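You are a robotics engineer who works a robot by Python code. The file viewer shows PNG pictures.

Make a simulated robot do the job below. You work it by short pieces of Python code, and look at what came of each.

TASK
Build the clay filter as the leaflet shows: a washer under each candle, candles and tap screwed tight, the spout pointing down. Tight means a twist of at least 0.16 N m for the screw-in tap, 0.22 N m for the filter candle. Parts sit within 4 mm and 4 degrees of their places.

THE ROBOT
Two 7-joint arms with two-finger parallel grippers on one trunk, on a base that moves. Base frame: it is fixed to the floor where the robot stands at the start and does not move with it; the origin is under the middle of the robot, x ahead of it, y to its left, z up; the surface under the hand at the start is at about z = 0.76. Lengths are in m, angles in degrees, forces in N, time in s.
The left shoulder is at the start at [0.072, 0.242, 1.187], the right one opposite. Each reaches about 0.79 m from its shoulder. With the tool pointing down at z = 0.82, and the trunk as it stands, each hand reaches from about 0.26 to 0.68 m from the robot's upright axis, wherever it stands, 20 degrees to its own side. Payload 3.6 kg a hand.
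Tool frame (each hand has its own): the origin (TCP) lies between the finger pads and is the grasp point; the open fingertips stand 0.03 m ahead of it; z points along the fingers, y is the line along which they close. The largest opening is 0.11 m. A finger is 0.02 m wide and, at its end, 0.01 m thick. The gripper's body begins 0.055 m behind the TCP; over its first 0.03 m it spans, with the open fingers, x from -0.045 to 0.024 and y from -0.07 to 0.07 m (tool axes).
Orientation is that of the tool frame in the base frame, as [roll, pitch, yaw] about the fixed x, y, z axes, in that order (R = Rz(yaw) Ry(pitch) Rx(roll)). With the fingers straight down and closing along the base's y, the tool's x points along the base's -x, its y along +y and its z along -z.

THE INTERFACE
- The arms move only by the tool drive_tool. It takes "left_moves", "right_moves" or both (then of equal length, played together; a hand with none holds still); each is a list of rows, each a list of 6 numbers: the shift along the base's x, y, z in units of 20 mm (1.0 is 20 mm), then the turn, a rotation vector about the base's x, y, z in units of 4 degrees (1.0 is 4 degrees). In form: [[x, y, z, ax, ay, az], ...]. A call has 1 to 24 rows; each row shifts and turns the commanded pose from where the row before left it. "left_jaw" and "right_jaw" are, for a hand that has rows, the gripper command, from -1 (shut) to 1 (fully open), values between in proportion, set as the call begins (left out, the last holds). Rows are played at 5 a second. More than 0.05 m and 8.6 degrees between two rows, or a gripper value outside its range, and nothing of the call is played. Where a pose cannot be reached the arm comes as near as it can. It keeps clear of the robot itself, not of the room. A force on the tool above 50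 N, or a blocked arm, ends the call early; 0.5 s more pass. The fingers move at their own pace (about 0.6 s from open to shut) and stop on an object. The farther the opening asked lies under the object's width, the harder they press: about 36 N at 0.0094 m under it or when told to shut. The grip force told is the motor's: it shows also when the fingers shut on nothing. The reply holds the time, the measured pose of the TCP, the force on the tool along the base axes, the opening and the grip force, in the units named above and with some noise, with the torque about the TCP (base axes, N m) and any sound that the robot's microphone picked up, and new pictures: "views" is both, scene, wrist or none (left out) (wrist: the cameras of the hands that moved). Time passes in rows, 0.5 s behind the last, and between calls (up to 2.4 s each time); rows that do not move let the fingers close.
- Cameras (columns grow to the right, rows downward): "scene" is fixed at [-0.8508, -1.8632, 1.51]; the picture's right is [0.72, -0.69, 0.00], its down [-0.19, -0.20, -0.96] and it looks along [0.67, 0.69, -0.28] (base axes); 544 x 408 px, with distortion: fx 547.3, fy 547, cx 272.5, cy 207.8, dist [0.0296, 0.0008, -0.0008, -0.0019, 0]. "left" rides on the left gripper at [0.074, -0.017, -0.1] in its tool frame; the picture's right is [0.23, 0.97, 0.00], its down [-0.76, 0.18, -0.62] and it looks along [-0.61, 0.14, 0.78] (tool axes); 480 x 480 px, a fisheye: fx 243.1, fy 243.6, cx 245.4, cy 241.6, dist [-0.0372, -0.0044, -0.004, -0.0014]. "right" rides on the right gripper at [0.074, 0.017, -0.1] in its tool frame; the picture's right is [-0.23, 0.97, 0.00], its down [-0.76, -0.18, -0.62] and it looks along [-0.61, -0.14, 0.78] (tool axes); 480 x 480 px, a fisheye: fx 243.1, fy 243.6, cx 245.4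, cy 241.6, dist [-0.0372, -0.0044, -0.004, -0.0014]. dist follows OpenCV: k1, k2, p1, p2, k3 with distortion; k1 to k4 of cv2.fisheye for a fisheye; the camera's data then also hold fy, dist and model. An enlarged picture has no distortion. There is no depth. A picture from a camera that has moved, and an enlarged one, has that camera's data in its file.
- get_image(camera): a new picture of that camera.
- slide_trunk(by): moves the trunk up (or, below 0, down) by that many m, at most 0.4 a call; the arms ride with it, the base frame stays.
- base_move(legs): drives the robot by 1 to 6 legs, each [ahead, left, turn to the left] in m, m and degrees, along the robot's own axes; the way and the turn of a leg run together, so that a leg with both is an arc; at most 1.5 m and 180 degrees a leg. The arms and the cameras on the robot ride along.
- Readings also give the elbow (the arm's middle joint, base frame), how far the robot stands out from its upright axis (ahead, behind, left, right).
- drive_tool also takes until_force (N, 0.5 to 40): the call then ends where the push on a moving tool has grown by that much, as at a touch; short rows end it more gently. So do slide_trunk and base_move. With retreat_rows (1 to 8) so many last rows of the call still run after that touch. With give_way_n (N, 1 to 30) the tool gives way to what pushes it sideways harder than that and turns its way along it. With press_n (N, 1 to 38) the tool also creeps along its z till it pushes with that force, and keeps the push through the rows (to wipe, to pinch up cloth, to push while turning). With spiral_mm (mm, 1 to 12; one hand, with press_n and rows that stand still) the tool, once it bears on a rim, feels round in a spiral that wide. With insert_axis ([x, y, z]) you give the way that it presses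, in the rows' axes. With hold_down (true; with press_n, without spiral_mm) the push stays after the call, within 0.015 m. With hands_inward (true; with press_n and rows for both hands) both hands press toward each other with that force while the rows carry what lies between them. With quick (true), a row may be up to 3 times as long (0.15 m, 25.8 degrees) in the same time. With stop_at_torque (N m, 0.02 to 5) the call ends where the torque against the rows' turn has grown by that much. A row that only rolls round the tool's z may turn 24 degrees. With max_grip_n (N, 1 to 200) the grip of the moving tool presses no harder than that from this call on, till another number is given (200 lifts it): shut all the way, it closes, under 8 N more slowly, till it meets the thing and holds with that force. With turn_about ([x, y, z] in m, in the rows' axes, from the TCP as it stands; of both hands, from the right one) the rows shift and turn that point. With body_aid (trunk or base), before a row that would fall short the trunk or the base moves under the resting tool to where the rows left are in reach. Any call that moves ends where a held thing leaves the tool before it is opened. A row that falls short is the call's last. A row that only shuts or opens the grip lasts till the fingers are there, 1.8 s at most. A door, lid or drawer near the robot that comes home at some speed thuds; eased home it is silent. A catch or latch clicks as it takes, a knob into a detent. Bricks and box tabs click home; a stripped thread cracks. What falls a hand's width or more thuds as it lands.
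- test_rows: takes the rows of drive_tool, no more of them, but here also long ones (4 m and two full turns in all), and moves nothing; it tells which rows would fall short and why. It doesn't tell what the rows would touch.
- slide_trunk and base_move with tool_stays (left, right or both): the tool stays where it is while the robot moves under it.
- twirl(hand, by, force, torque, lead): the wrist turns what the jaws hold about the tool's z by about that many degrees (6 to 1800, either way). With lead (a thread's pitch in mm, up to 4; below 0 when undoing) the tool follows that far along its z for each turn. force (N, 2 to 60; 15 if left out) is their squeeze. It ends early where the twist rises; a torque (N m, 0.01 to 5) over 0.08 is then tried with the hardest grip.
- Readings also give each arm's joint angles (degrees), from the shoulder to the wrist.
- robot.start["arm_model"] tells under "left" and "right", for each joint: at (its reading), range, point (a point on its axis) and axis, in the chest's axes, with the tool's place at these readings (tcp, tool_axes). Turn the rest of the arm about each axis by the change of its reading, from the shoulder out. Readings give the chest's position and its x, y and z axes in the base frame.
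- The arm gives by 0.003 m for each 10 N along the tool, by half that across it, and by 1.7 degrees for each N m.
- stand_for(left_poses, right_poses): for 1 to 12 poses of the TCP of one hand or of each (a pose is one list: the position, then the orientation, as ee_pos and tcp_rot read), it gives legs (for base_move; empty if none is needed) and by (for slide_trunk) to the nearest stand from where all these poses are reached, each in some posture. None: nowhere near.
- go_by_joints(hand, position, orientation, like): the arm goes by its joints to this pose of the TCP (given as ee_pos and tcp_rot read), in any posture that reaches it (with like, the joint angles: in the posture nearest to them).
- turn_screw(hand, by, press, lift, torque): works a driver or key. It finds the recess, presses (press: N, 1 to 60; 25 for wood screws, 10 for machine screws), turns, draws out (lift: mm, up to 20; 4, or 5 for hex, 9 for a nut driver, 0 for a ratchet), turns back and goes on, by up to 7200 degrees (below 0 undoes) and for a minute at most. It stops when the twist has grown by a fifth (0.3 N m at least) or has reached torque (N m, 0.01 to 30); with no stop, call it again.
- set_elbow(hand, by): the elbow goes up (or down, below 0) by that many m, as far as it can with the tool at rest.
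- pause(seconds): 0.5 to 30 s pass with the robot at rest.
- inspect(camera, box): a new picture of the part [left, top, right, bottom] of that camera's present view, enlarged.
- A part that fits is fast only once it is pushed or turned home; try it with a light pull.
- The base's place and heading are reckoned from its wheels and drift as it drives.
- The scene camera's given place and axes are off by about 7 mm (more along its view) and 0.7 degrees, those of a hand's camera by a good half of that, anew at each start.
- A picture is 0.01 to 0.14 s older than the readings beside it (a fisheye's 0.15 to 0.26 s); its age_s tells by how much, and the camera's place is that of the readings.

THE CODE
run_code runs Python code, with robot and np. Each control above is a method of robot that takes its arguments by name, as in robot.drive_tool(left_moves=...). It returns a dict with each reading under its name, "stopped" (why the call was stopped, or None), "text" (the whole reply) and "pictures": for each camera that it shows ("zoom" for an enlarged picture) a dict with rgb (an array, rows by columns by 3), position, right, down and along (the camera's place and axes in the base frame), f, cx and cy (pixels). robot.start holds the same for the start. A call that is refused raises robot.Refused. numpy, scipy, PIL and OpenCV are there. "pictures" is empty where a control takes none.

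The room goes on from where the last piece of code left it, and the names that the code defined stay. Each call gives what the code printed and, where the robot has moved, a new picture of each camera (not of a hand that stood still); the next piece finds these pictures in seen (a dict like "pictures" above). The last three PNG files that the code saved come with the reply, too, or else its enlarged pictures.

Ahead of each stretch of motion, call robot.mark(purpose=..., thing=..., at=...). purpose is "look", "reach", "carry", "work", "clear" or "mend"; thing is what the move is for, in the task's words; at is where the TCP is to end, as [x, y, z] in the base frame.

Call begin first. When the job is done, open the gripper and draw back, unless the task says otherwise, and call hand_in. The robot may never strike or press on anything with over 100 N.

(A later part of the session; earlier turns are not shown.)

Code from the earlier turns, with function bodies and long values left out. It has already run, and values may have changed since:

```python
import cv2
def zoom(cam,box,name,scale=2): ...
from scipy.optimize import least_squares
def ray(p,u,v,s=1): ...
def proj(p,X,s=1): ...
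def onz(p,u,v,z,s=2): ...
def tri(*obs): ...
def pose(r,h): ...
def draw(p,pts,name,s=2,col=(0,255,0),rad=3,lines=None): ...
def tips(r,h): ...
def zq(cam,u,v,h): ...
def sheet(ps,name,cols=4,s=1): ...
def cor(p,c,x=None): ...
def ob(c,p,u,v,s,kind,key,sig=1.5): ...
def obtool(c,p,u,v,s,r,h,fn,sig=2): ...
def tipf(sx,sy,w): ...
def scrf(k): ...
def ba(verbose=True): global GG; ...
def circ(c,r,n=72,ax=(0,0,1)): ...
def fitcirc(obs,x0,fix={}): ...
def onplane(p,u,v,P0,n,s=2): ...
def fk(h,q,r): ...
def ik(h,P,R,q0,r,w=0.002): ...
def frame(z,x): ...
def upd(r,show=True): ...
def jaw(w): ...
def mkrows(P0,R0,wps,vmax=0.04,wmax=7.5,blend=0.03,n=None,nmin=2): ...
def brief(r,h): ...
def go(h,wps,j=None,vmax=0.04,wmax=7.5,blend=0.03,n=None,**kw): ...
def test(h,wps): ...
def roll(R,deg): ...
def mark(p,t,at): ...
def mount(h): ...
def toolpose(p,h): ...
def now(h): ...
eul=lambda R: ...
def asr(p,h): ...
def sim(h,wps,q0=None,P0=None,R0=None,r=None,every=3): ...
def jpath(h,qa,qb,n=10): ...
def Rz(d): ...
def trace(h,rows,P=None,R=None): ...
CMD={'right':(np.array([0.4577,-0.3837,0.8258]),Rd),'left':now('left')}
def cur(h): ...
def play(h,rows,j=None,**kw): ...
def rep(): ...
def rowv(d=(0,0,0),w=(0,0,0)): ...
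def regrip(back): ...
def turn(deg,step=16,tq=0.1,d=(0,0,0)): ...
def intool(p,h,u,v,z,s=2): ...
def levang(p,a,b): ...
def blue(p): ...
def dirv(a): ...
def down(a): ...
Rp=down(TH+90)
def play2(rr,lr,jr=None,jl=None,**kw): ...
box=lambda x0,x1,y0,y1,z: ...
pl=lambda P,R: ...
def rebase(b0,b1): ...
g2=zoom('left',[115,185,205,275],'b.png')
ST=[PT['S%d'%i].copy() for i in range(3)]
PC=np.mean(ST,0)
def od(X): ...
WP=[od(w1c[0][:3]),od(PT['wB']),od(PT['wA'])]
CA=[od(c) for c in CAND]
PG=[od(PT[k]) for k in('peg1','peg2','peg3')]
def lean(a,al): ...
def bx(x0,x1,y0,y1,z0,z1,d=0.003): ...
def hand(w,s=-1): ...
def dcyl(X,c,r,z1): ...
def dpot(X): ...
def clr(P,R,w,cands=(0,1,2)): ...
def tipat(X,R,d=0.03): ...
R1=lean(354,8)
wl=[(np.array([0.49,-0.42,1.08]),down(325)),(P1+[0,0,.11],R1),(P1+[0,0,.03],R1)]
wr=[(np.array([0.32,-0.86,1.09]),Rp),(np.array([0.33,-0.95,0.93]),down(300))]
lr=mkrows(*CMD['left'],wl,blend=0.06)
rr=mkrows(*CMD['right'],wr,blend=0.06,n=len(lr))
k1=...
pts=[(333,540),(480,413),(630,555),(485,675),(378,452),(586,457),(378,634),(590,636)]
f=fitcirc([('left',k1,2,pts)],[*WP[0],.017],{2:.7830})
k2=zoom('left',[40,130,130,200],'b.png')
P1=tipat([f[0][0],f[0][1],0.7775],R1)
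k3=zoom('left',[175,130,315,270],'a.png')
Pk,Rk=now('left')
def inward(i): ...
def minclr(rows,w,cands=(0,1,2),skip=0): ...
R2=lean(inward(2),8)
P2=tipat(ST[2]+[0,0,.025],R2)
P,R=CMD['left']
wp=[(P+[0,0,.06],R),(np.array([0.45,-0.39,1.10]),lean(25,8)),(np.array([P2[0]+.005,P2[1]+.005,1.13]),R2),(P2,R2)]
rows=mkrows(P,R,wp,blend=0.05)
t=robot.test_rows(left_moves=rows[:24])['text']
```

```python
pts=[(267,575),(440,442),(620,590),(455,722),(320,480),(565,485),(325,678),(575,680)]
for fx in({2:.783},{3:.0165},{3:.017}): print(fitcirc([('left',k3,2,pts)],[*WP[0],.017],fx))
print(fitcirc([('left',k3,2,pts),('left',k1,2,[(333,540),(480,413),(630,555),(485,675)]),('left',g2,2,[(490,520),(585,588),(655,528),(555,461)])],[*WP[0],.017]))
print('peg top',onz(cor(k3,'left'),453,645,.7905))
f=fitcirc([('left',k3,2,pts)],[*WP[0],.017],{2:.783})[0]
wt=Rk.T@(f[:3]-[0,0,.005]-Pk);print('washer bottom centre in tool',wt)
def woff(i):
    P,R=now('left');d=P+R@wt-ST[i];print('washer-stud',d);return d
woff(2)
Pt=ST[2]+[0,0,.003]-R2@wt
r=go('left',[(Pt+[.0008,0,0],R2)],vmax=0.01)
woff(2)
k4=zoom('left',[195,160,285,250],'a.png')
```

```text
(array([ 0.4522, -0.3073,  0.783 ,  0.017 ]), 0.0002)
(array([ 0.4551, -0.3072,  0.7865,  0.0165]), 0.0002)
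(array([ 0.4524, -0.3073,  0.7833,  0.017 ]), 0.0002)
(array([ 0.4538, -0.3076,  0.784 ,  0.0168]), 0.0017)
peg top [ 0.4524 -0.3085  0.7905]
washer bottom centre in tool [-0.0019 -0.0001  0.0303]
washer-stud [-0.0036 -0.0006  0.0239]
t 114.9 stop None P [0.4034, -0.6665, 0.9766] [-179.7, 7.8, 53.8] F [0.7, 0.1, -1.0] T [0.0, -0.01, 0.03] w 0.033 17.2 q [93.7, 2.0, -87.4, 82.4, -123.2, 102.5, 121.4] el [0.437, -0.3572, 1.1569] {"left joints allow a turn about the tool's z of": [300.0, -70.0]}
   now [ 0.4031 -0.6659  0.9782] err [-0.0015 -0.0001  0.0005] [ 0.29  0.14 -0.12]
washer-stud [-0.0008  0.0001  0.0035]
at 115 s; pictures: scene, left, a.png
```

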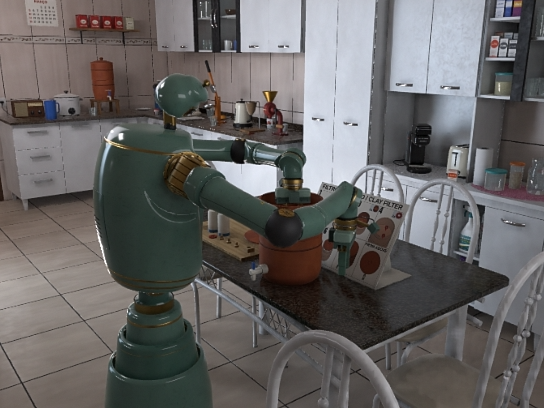

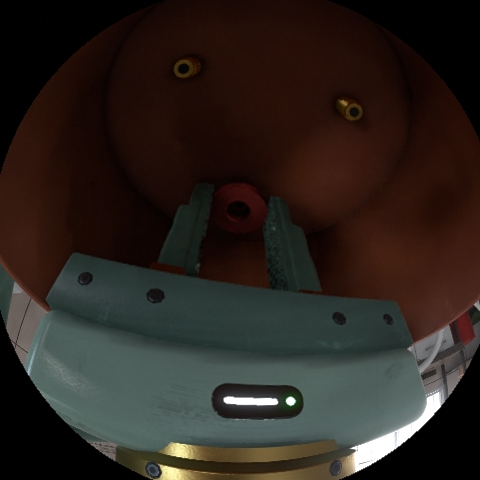

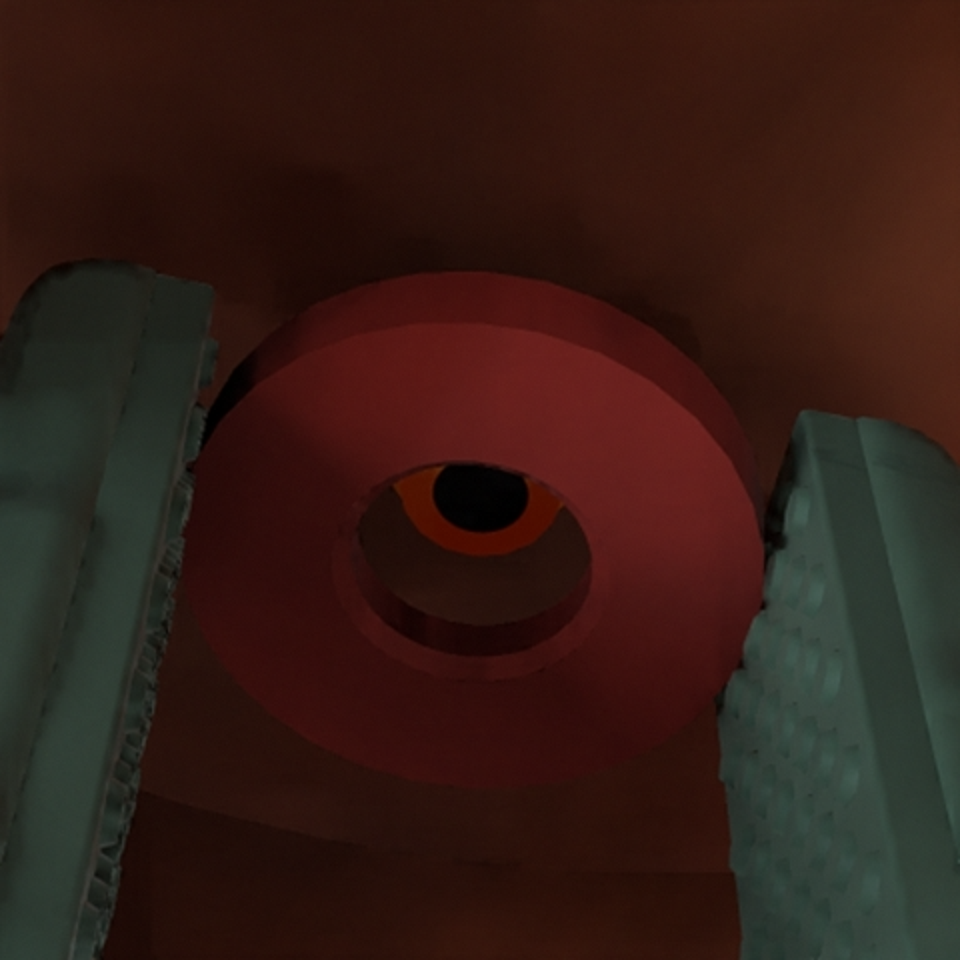

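```python
from scipy import ndimage as ni
def lookat(h,X,hw=22):
    p=robot.get_image(camera=h)['pictures'][h];u,v=proj(cor(p,h),X)[0]
    return robot.inspect(camera=h,box=[int(max(0,u-hw)),int(max(0,v-hw)),int(min(p['rgb'].shape[1],u+hw)),int(min(p['rgb'].shape[0],v+hw))])['pictures']['zoom']
def findstud(i,h='left'):
    p=lookat(h,ST[i]);c=cor(p,h);g=cv2.GaussianBlur(p['rgb'][...,0].astype(np.float32),(0,0),1.5)
    best=None
    def score(dx,dy):
        C=ST[i]+[dx,dy,0]
        a=proj(c,circ(C,.0022,24));b=proj(c,circ(C,.0036,24))
        f=lambda q: ni.map_coordinates(g,[q[:,1],q[:,0]],order=1,mode='nearest')
        return np.mean(np.log(f(b)+8)-np.log(f(a)+8))
    gs=np.arange(-.004,.0041,.00025);Sx=np.array([[score(x,y) for y in gs] for x in gs])
    w=np.clip(Sx-0.85*Sx.max(),0,None);dx=(w.sum(1)@gs)/w.sum();dy=(w.sum(0)@gs)/w.sum()
    u,v=proj(c,ST[i]+[dx,dy,0])[0]
    im=np.clip(p['rgb'].astype(float)*1.8,0,255).astype(np.uint8).copy();cv2.circle(im,(int(round(u)),int(round(v))),3,(0,255,0),1)
    return ray(c,u,v),im,Sx.max()
def locate(ids=(0,1,2)):
    A=np.eye(3)/.0015**2;b=np.zeros(3);ims=[];L=[]
    for i in ids:
        (o,d),im,sc=findstud(i);ims.append(im);Pm=(np.eye(3)-np.outer(d,d))/.0003**2;A+=Pm;b+=Pm@(ST[i]-o);L.append((i,o,d,sc))
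    t=np.linalg.solve(A,b);P,R=now('left')
    print('shift',t,'res',[(i,round(float(np.linalg.norm(np.cross(ST[i]-o-t,d))),4),round(float(sc),2)) for i,o,d,sc in L],'true-CMD',P+t-CMD['left'][0])
    sheet(ims,'c.png',cols=3,s=.7)
    return P+t,R
P,R=locate();print('washer-stud',P+R@wt-ST[2])
```

```text
shift [0.0016 0.0014 0.0014] res [(0, 0.0002, 1.44), (1, 0.0002, 1.77), (2, 0.0002, 2.09)] true-CMD [0.0001 0.0013 0.0019]
washer-stud [0.0008 0.0015 0.0049]
at 115 s; pictures: c.png
```

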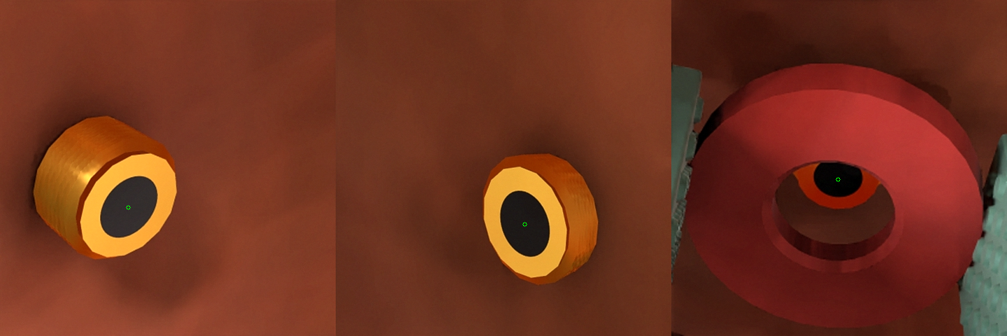

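```python
ST=[PC+(s-PC)*0.0519/0.0516 for s in ST]
r=play('left',[rowv([-.0009,-.0016,-.001])]+[rowv([0,0,-.0024])]*7,until_force=3)
P,R=locate();print('washer-stud',P+R@wt-ST[2])
```

```text
t 117.1 stop stopped in row 8 (left hand): the force on the tool changed by as much as was asked; the commanded pose now lies on the row's line, as far along as the tool got P [0.4023, -0.6665, 0.9627] [-179.7, 7.8, 53.8] F [-1.2, -1.3, -0.6] T [-0.01, 0.02, 0.04] w 0.033 17.9 q [92.1, 1.6, -88.2, 81.8, -124.0, 101.0, 121.8] el [0.4361, -0.3578, 1.1517] {"left joints allow a turn about the tool's z of": [300.0, -70.0], 'stopped in row 8 (left hand)': "the force on the tool changed by as much as was asked; the commanded pose now lies on the row's line, as far along as the tool got"}
   now [ 0.4012 -0.6675  0.9622] err [-0.0025 -0.0001  0.0023] [ 0.3   0.14 -0.19]
   (command reset)
shift [0.0024 0.0018 0.0025] res [(0, 0.0002, 1.41), (1, 0.0002, 1.8), (2, 0.0001, 1.73)] true-CMD [0.0024 0.0018 0.0025]
washer-stud [-0.0001  0.0004 -0.01  ]
at 117 s; pictures: scene, left, c.png
```

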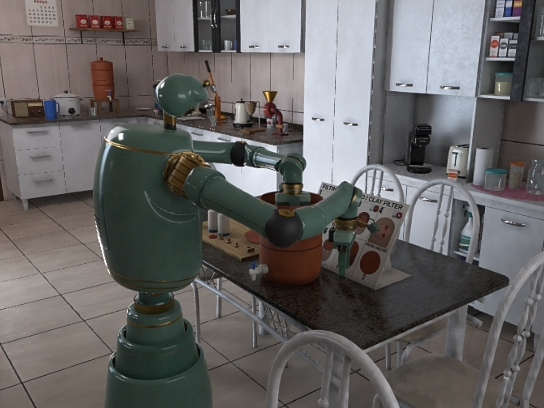

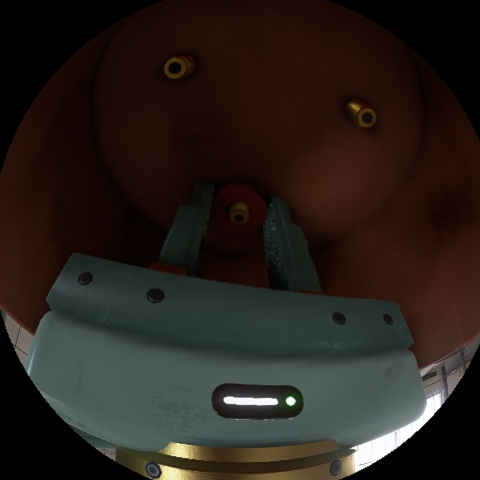

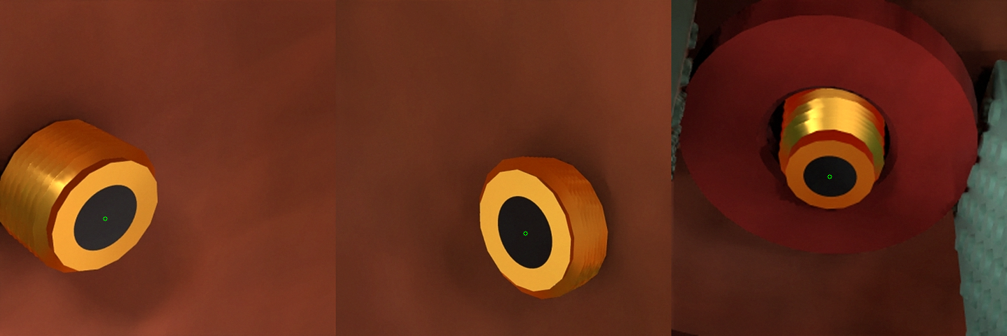

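```python
CMD['left']=(np.array([0.4025,-0.667,0.9625]),R2)
mark('clear','washer',[0.405,-0.66,1.12])
r=play('left',[rowv()],j=jaw(0.046))
k5=zoom('left',[195,160,285,250],'a.png')
```

```text
t 117.8 stop None P [0.4023, -0.6659, 0.9621] [-179.7, 7.8, 53.8] F [-0.3, -0.9, 0.6] T [-0.01, 0.01, -0.02] w 0.0461 0.0 q [92.1, 1.7, -88.2, 81.8, -124.0, 101.0, 121.7] el [0.4372, -0.3601, 1.149] {'left_mean force': [-0.16, -0.48, -0.1], 'right_mean force': [0.05, 0.21, 0.12], "left joints allow a turn about the tool's z of": [300.0, -70.0]}
   now [ 0.403  -0.6677  0.962 ] err [ 0.0005 -0.0007 -0.0005] [ 0.41  0.11 -0.13]
at 118 s; pictures: scene, left, a.png
```

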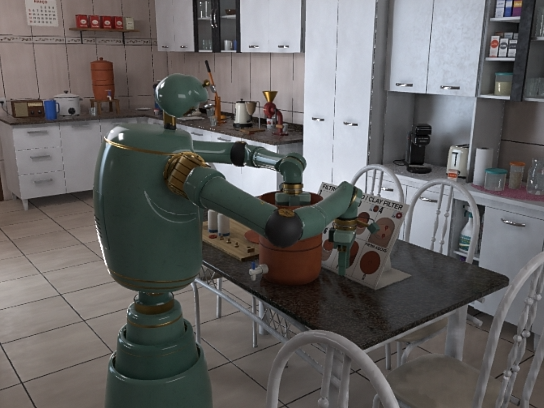

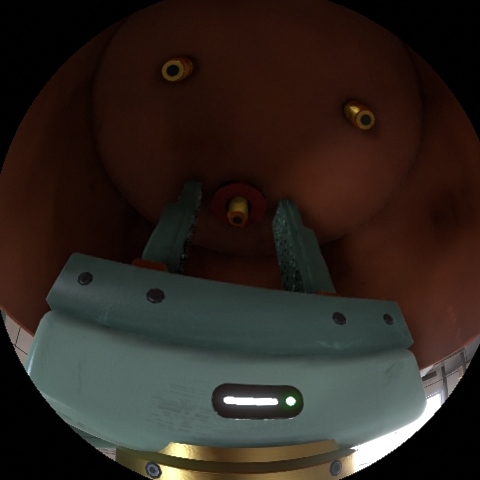

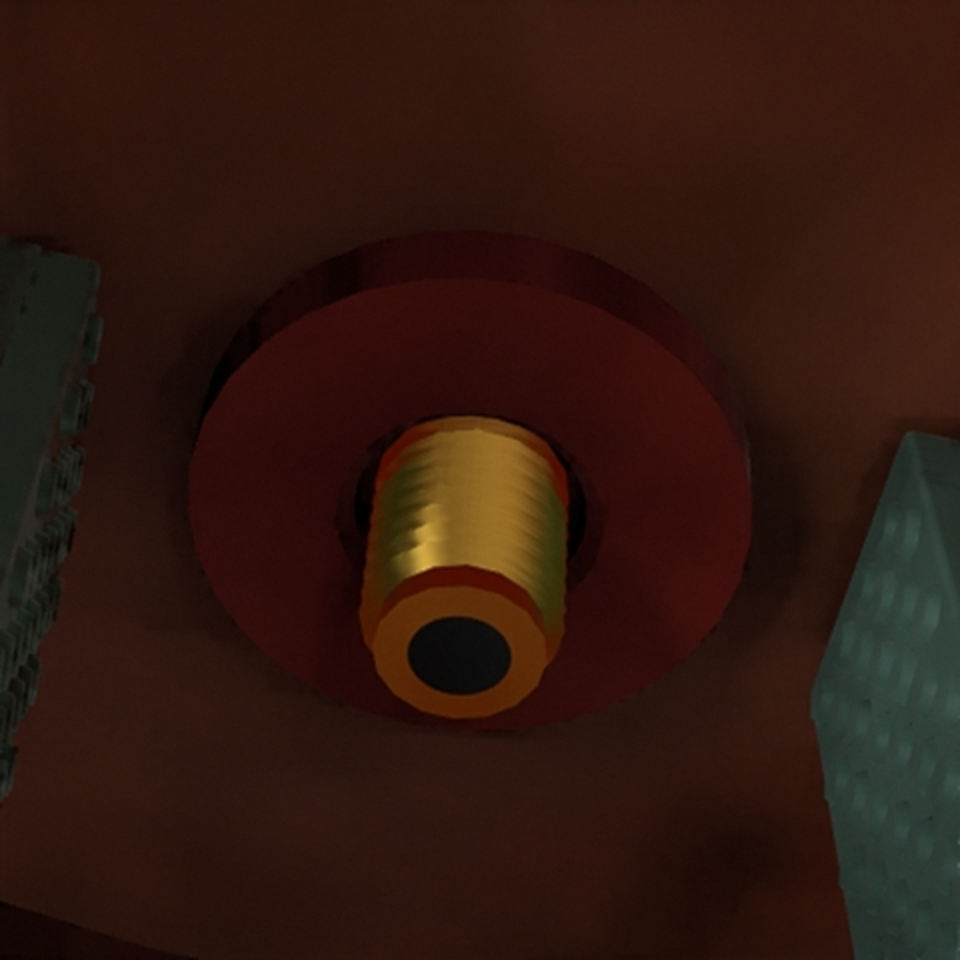

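```python
c=cor(k2,'left');print('peg3',onz(c,700,577,.7902)-PG[2],'wA',onz(c,456,557,.775)-WP[2])
sh=np.array([0.0006,-0.0015,0]);WP=[w+sh for w in WP];CA=[w+sh for w in CA];PG=[w+sh for w in PG]
RB=lean(190,8);PB=tipat([*WP[1][:2],0.7718],RB)
P,R=CMD['left']
wp=[(np.array([P[0]+.005,P[1]+.005,1.12]),R),(np.array([0.42,-0.42,1.10]),lean(345,8)),(np.array([0.43,-0.2,1.02]),lean(265,8)),(PB+[-.01,0,.13],RB),(PB+[-.003,0,.025],RB)]
rows=mkrows(P,R,wp,wmax=8.2,blend=0.05);print(len(rows),minclr(rows,.046),clr(PB,RB,.046))
t=test('left',wp+[(PB,RB)])['text']
if 'every' in t and minclr(rows,.046).min()>10:
    mark('reach','washer',PB)
    r=play('left',rows)
    k1=zoom('left',[175,110,315,250],'a.png');draw(cor(k1,'left'),None,'a.png',lines=[circ(WP[1],.017),circ(WP[1],.0078)])
```

```text
peg3 [ 0.0014 -0.0042  0.0003] wA [ 0.0021 -0.0039 -0.0009]
36 [ 21 105  15] {'f': [18, 101, 426], 'body': [14, 107, 404], 'bump': [7, 140, 448], 'cam': [104, 151, 416]}
every row is in reach
t 126.0 stop None P [0.4409, -0.0552, 0.8278] [-179.8, 7.8, -170.0] F [-0.2, 0.1, -0.6] T [-0.02, -0.03, -0.02] w 0.0461 0.1 q [93.3, 102.8, -120.4, 118.1, -131.6, 62.7, -143.3] el [0.2128, 0.0725, 1.1744] {"left joints allow a turn about the tool's z of": [30.0, -330.0]}
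   now [ 0.4412 -0.0557  0.8282] err [-0.0007  0.0003  0.0016] [-0.27  0.08  0.1 ]
at 126 s; pictures: scene, left, a.png
```

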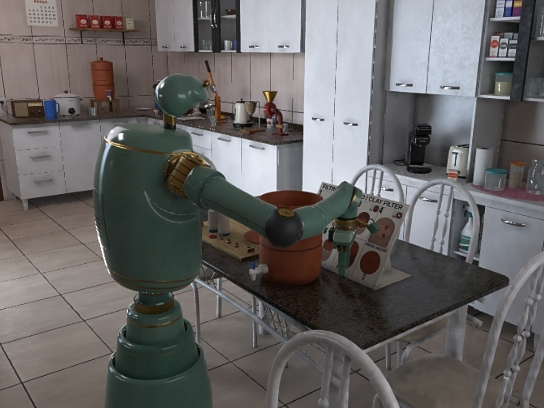

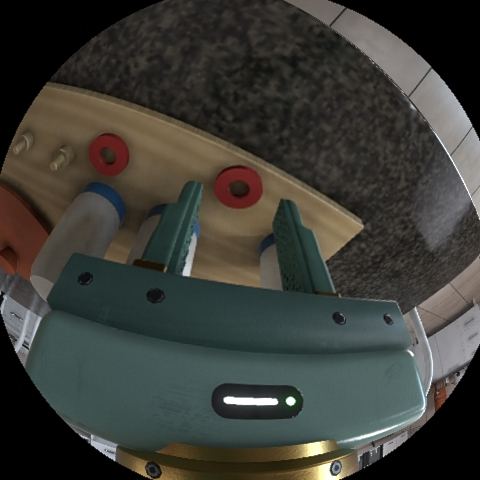

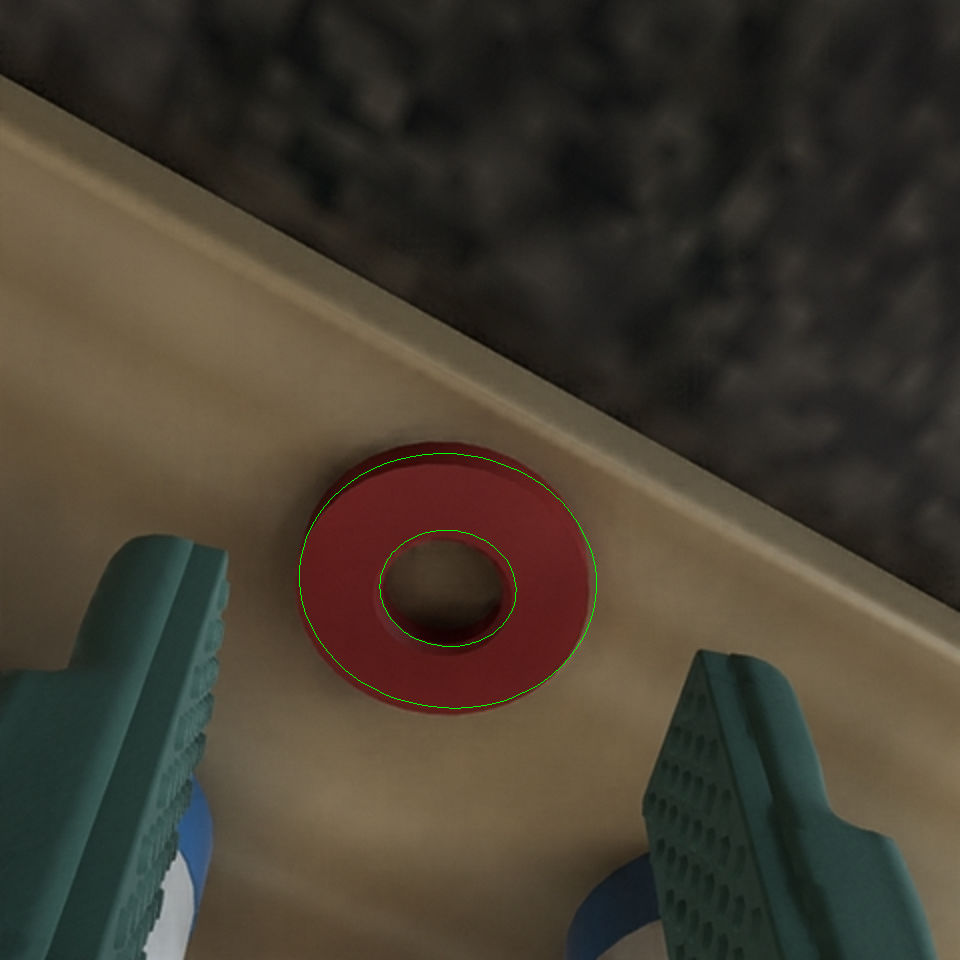

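```python
pts=[(298,585),(440,463),(590,593),(450,715),(343,498),(545,500),(345,674),(550,678)]
print(fitcirc([('left',k1,2,pts)],[*WP[1],.017],{3:.01685}))
f=fitcirc([('left',k1,2,pts)],[*WP[1],.017],{2:.775});print(f)
k2=zoom('left',[45,115,145,215],'b.png');draw(cor(k2,'left'),[PG[2]],'b.png',lines=[circ(WP[2],.017),circ([*CA[0][:2],.770],.025)])
PB=tipat([f[0][0],f[0][1],0.7712],RB)
P,R=CMD['left']
rows=[rowv([(PB-P)[0]/2,(PB-P)[1]/2,-.005])]*2+[rowv([0,0,-.005])]*2+[rowv([0,0,-.002])]+[rowv([0,0,-.0012])]*7
r=play('left',rows,until_force=2.5)
P,R=now('left');print('tip',P+R[:,2]*.03,np.array(r['left_ee_pos'])+R[:,2]*.03)
k3=zoom('left',[175,130,315,270],'a.png')
```

```text
(array([ 0.4505, -0.055 ,  0.7752,  0.0169]), 0.0002)
(array([ 0.4506, -0.055 ,  0.775 ,  0.0169]), 0.0002)
t 128.2 stop stopped in row 8 (left hand): the force on the tool changed by as much as was asked; the commanded pose now lies on the row's line, as far along as the tool got P [0.4478, -0.0556, 0.8034] [-179.9, 7.7, -170.0] F [-0.5, 0.9, 1.7] T [0.01, 0.05, 0.03] w 0.0459 0.1 q [91.8, 98.5, -123.7, 114.3, -131.2, 56.9, -139.0] el [0.2317, 0.0713, 1.1704] {"left joints allow a turn about the tool's z of": [30.0, -320.0], 'stopped in row 8 (left hand)': "the force on the tool changed by as much as was asked; the commanded pose now lies on the row's line, as far along as the tool got"}
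   now [ 0.4472 -0.0561  0.8033] err [ 0.0007 -0.0003  0.0072] [-0.19  0.24  0.07]
   (command reset)
tip [ 0.4512 -0.0554  0.7735] [ 0.4518 -0.055   0.7737]
at 128 s; pictures: scene, left, b.png, a.png
```

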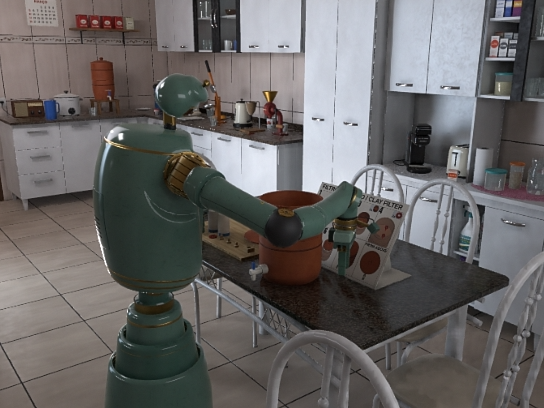

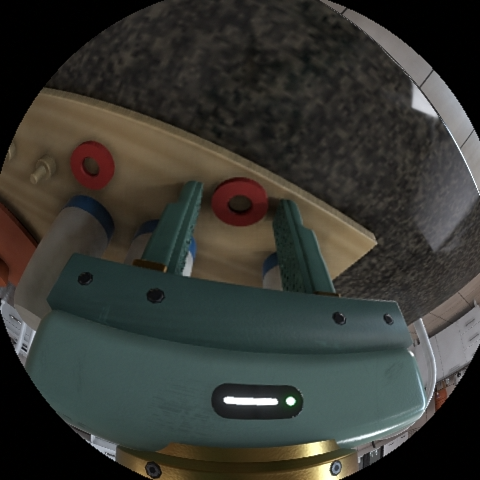

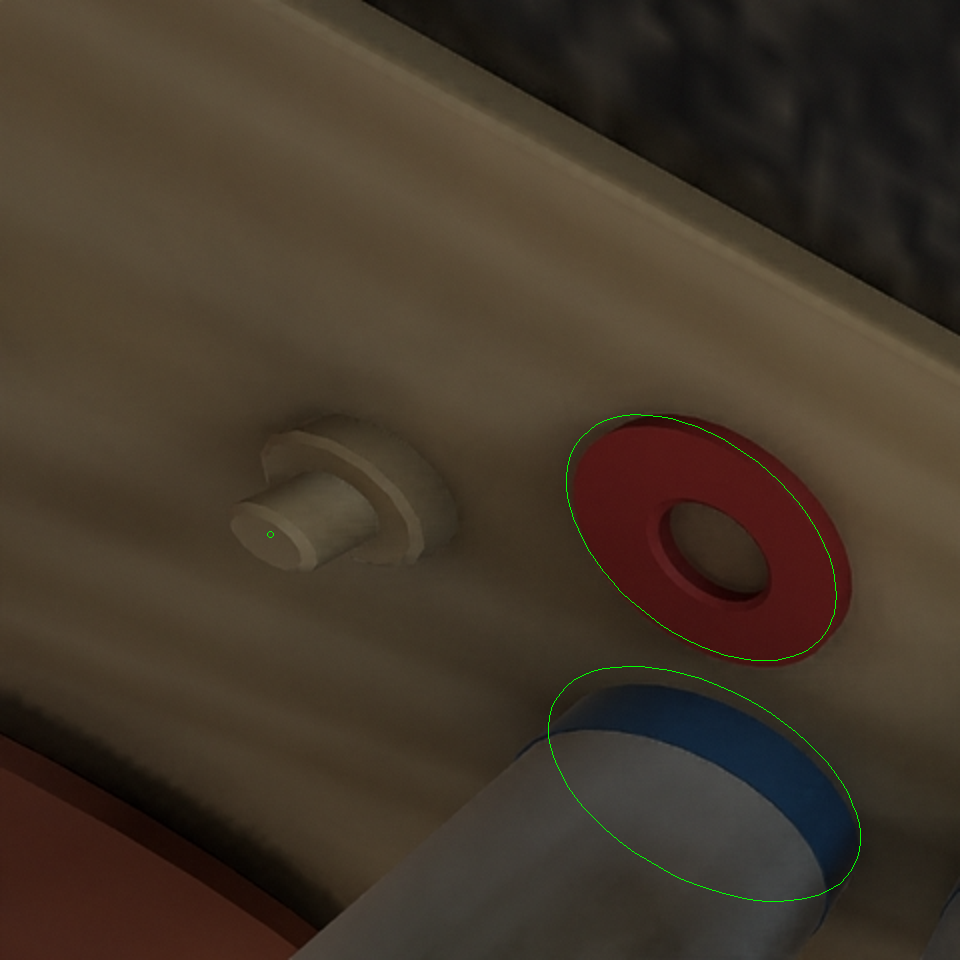

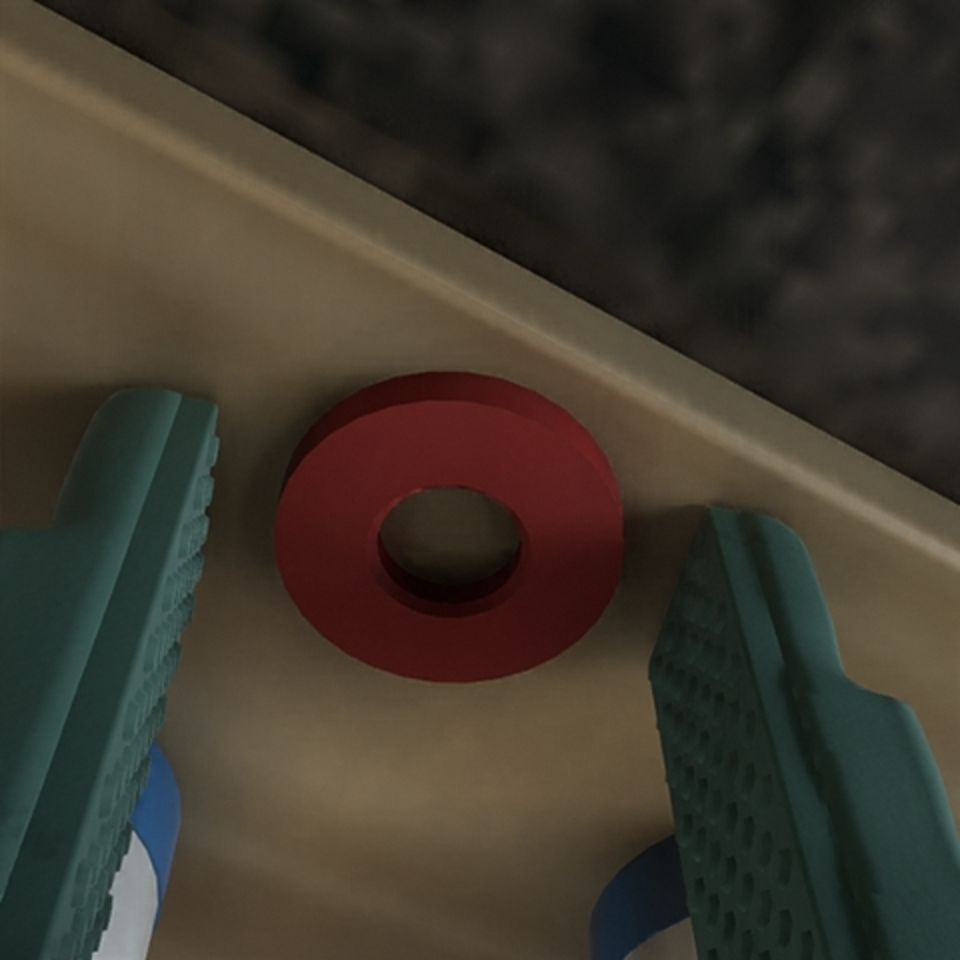

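```python
def washer_in_tool(p,pts,rad=.01685):
    P,R=toolpose(p,'left');f=fitcirc([('left',p,2,pts)],[*(P+R[:,2]*.03),rad],{3:rad})
    print(f,'top in tool',R.T@(f[0][:3]-P));return R.T@(f[0][:3]-[0,0,.005]-P)
pts=[(274,535),(445,401),(623,548),(457,683),(328,438),(570,442),(330,638),(577,640)]
wt=washer_in_tool(k3,pts)
```

```text
(array([ 0.4508, -0.0558,  0.7752,  0.0169]), 0.0002) top in tool [ 0.0003 -0.0003  0.0283]
at 128 s; pictures: none, as the robot has not moved
```

```python
r=upd(robot.pause(seconds=0.5),False);brief(r,'left')
s3=zoom('scene',[195,185,260,250],'a.png')
k6=zoom('left',[110,195,300,300],'b.png');draw(cor(k6,'left'),None,'b.png',lines=[circ([*CA[i][:2],z],.025) for i in(1,2) for z in(.770,.782)])
print(clr(*now('left'),.046))
```

```text
t 128.7 stop None P [0.4479, -0.0556, 0.8034] [-179.9, 7.7, -170.0] F [-0.6, 0.4, 1.8] T [0.01, 0.04, 0.0] w 0.0459 0.2 q [91.9, 98.5, -123.7, 114.3, -131.2, 56.9, -139.0] el [0.2317, 0.0713, 1.1704] {'left_mean force': [-0.67, 0.85, 1.36], 'right_mean force': [0.16, -0.04, -0.1]}
{'f': [16, 101, 426], 'body': [12, 108, 404], 'bump': [6, 141, 448], 'cam': [102, 151, 415]}
at 129 s; pictures: scene, a.png, b.png
```

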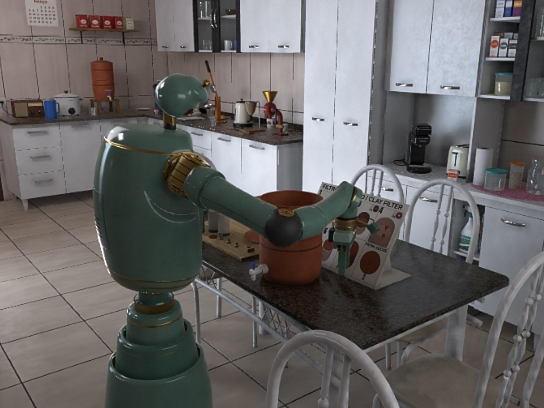

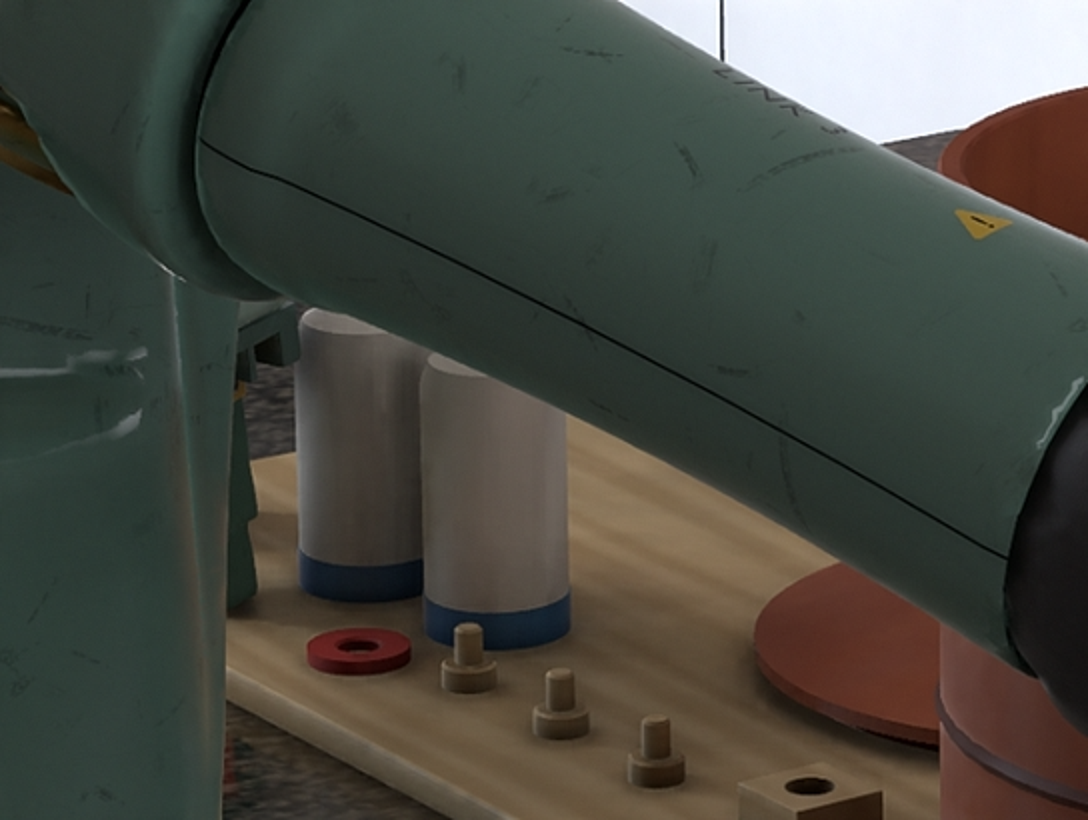

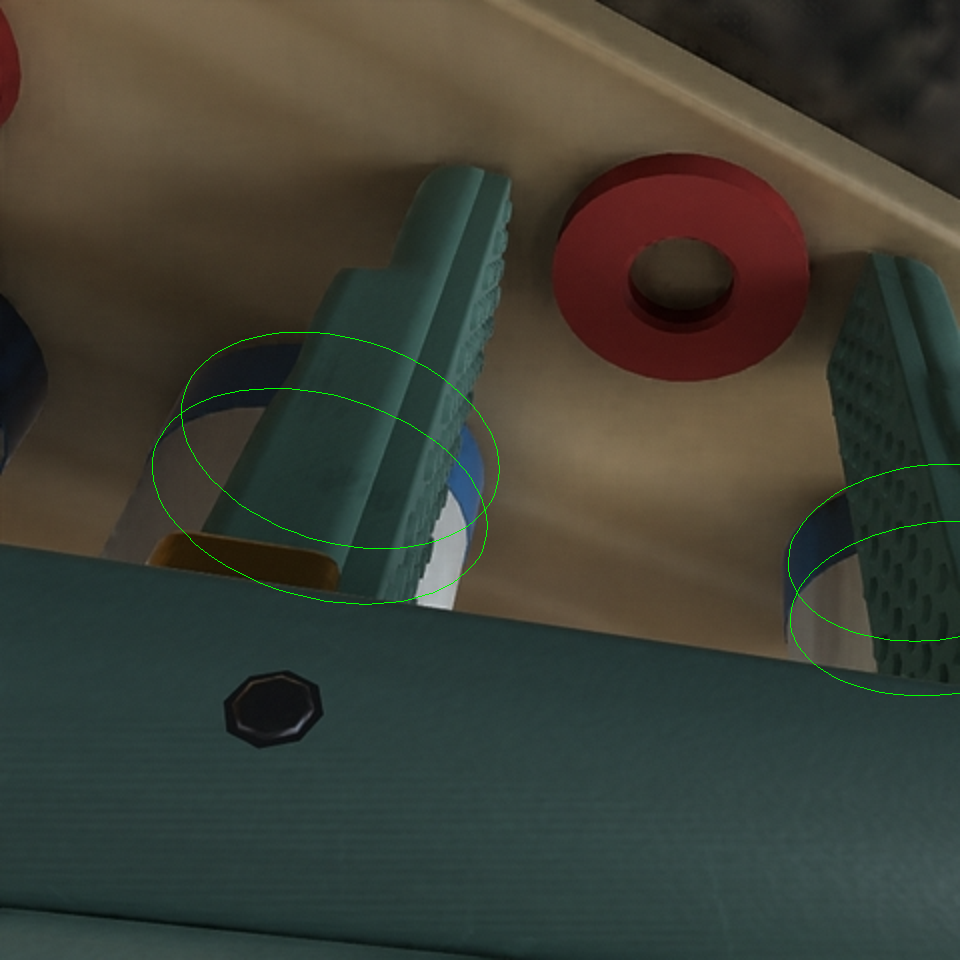

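```python
CMD['left']=(np.array([0.447,-0.0558,0.8031]),RB)
r=play('left',[rowv()],j=-1,max_grip_n=20)
if 0.031<r['left_grip_width']<0.0345:
    R2=lean(inward(1),8)
    mark('carry','washer',tipat([*ST[1][:2],.932],R2))
    r=play('left',[rowv([-.0005,0,.004]),rowv([-.0015,0,.012]),rowv([-.002,0,.018])])
k3=zoom('left',[175,130,315,270],'a.png')
```

```text
t 130.0 stop None P [0.4474, -0.0559, 0.8034] [-179.9, 7.8, -170.0] F [-0.3, 0.8, 1.1] T [0.06, 0.0, 0.01] w 0.0306 17.5 q [91.7, 98.6, -123.7, 114.4, -131.4, 56.8, -138.8] el [0.2317, 0.0713, 1.1704] {'left_mean force': [-0.19, -0.06, 1.24], 'right_mean force': [-0.02, -0.17, 0.05], "left joints allow a turn about the tool's z of": [30.0, -320.0]}
   now [ 0.4468 -0.0564  0.8033] err [-0.0002 -0.0006  0.0002] [-0.2   0.18  0.1 ]
at 130 s; pictures: scene, left, a.png
```

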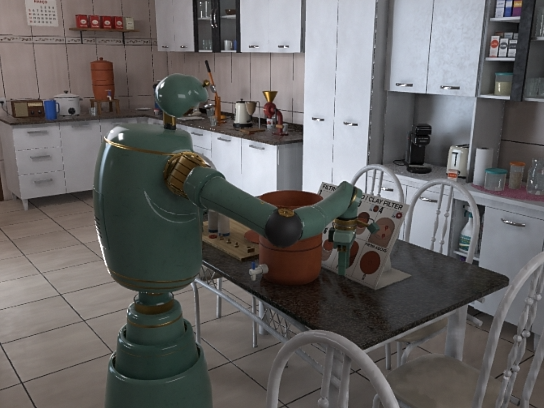

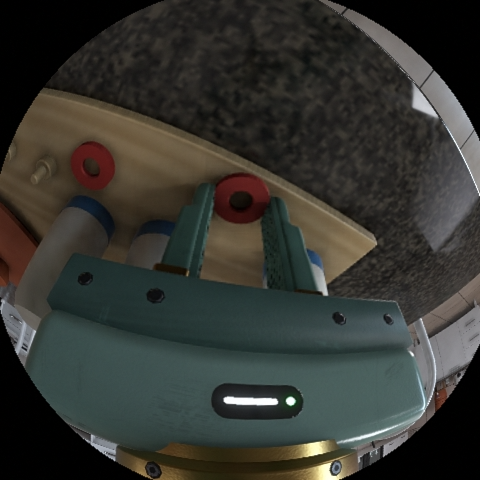

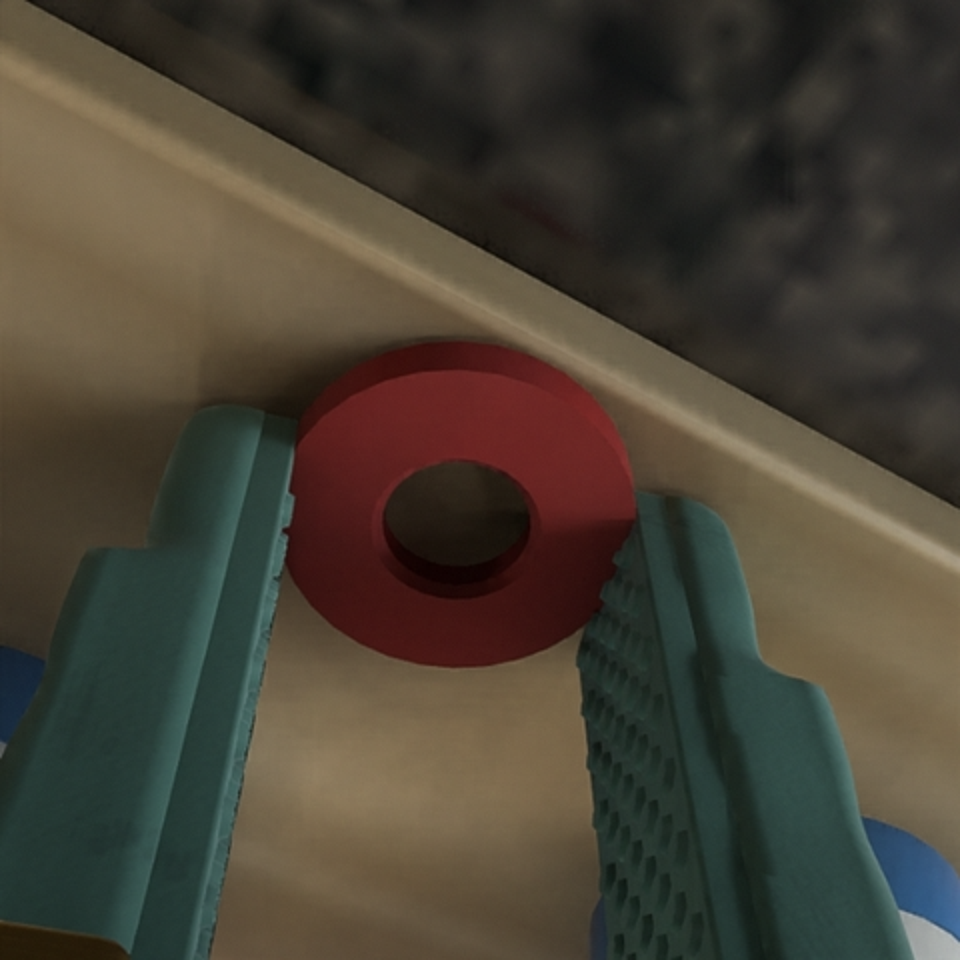

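```python
R2=lean(inward(1),8)
mark('carry','washer',tipat([*ST[1][:2],.932],R2))
r=play('left',[rowv([-.0003,0,.002]),rowv([-.0007,0,.005]),rowv([-.001,0,.008])],max_grip_n=12)
k3=zoom('left',[175,130,315,270],'a.png')
s3=zoom('scene',[195,215,225,245],'b.png')
```

```text
t 131.0 stop None P [0.4446, -0.0575, 0.8174] [-179.9, 7.8, -170.0] F [-1.3, -0.3, -1.1] T [-0.02, 0.0, 0.01] w 0.0306 11.5 q [91.7, 100.5, -121.1, 116.3, -131.4, 60.0, -141.0] el [0.2248, 0.0699, 1.1731] {"left joints allow a turn about the tool's z of": [30.0, -320.0]}
   now [ 0.4453 -0.0567  0.8175] err [ 0.0003 -0.0009 -0.0006] [-0.1   0.19  0.08]
at 131 s; pictures: scene, left, a.png, b.png
```

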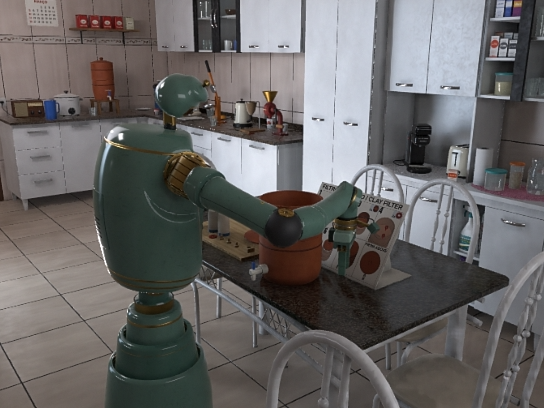

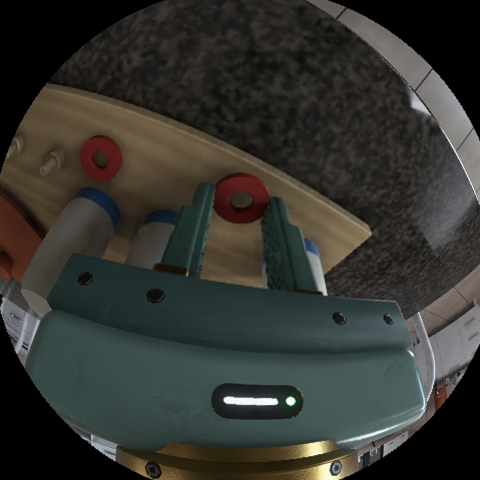

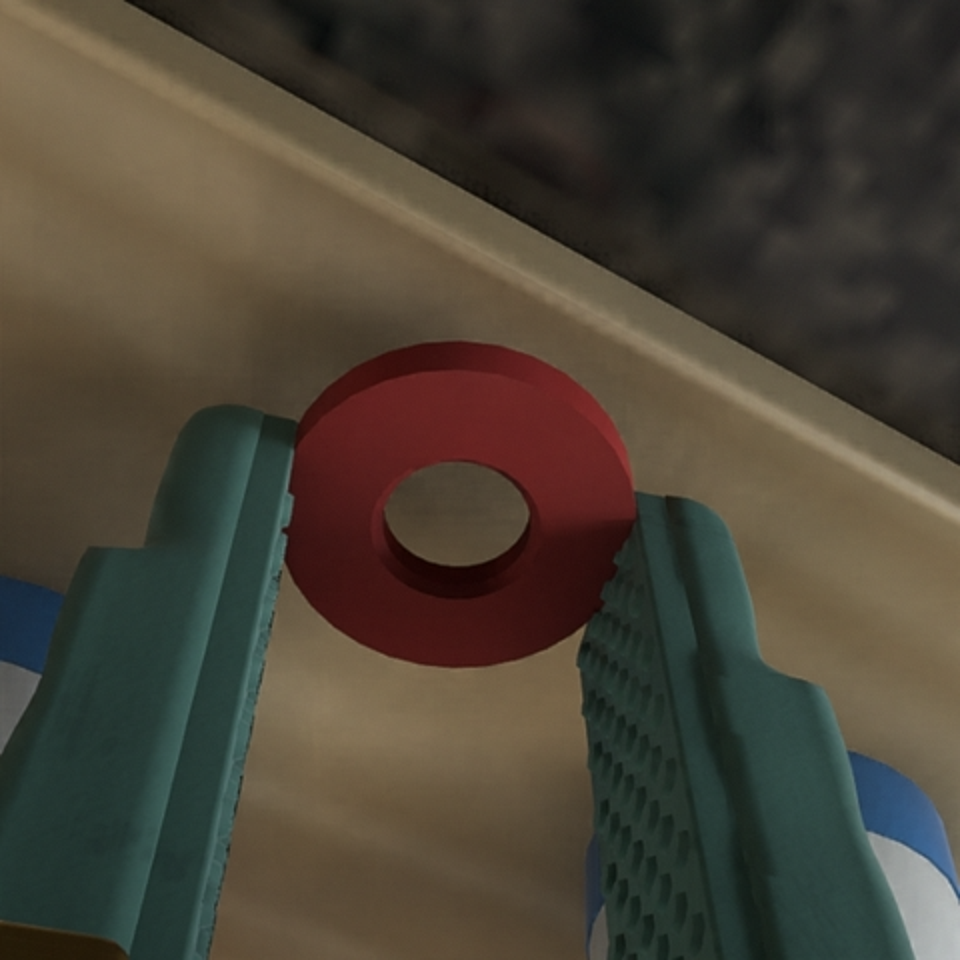

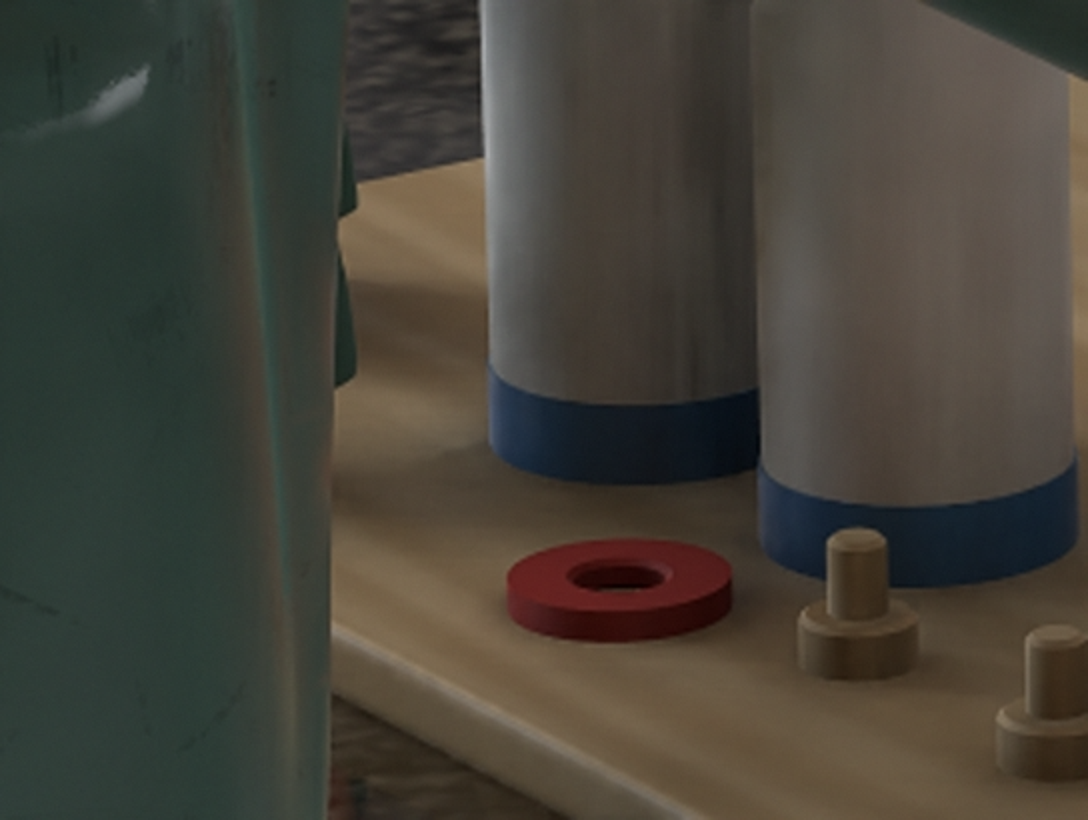

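```python
def washer_fit(p,pts,rad=.01685):
    P,R=toolpose(p,'left');c=cor(p,'left');rs=[(R.T@(o-P),R.T@d) for o,d in(ray(c,u,v,2) for u,v in pts)]
    nrm=lambda a: np.array([np.sin(a),0,np.cos(a)])
    def f(x):
        n=nrm(x[3]);return [np.linalg.norm(o+d*((x[:3]-o)@n)/(d@n)-x[:3])-rad for o,d in rs]
    s=least_squares(f,[0,0,.027,.1],x_scale=[.01,.01,.01,1]);x=s.x
    print('top',x[:3],'level at lean',np.degrees(x[3]).round(1),np.abs(s.fun).max().round(5));return x[:3]+.005*nrm(x[3]),np.degrees(x[3])
wt,al=washer_fit(k3,[(455,370),(635,512),(462,667),(298,447),(345,398),(580,408),(333,620),(585,623),(287,555)])
R2=lean(inward(1),7);P2=ST[1]+[0,0,.006]-R2@wt
P,R=CMD['left']
wp=[(P+[-.01,0,.11],R),(np.array([0.42,-0.33,1.09]),lean(255,7)),(np.array([P2[0],P2[1]+.01,1.13]),R2),(P2,R2)]
rows=mkrows(P,R,wp,blend=0.05);print(len(rows),minclr(rows,.034))
t=test('left',wp)['text']
if 'every' in t and minclr(rows,.034).min()>10:
    r=play('left',rows)
    k4=zoom('left',[175,130,315,270],'a.png')
    P,R=locate((0,2));print('washer-stud',P+R@wt-ST[1])
    P,R=locate();print('washer-stud',P+R@wt-ST[1])
```

```text
top [ 0.0036 -0.0002  0.0271] level at lean 5.5 0.00023
24 [ 22 111  10]
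every row is in reach
at 131 s; pictures: scene
```

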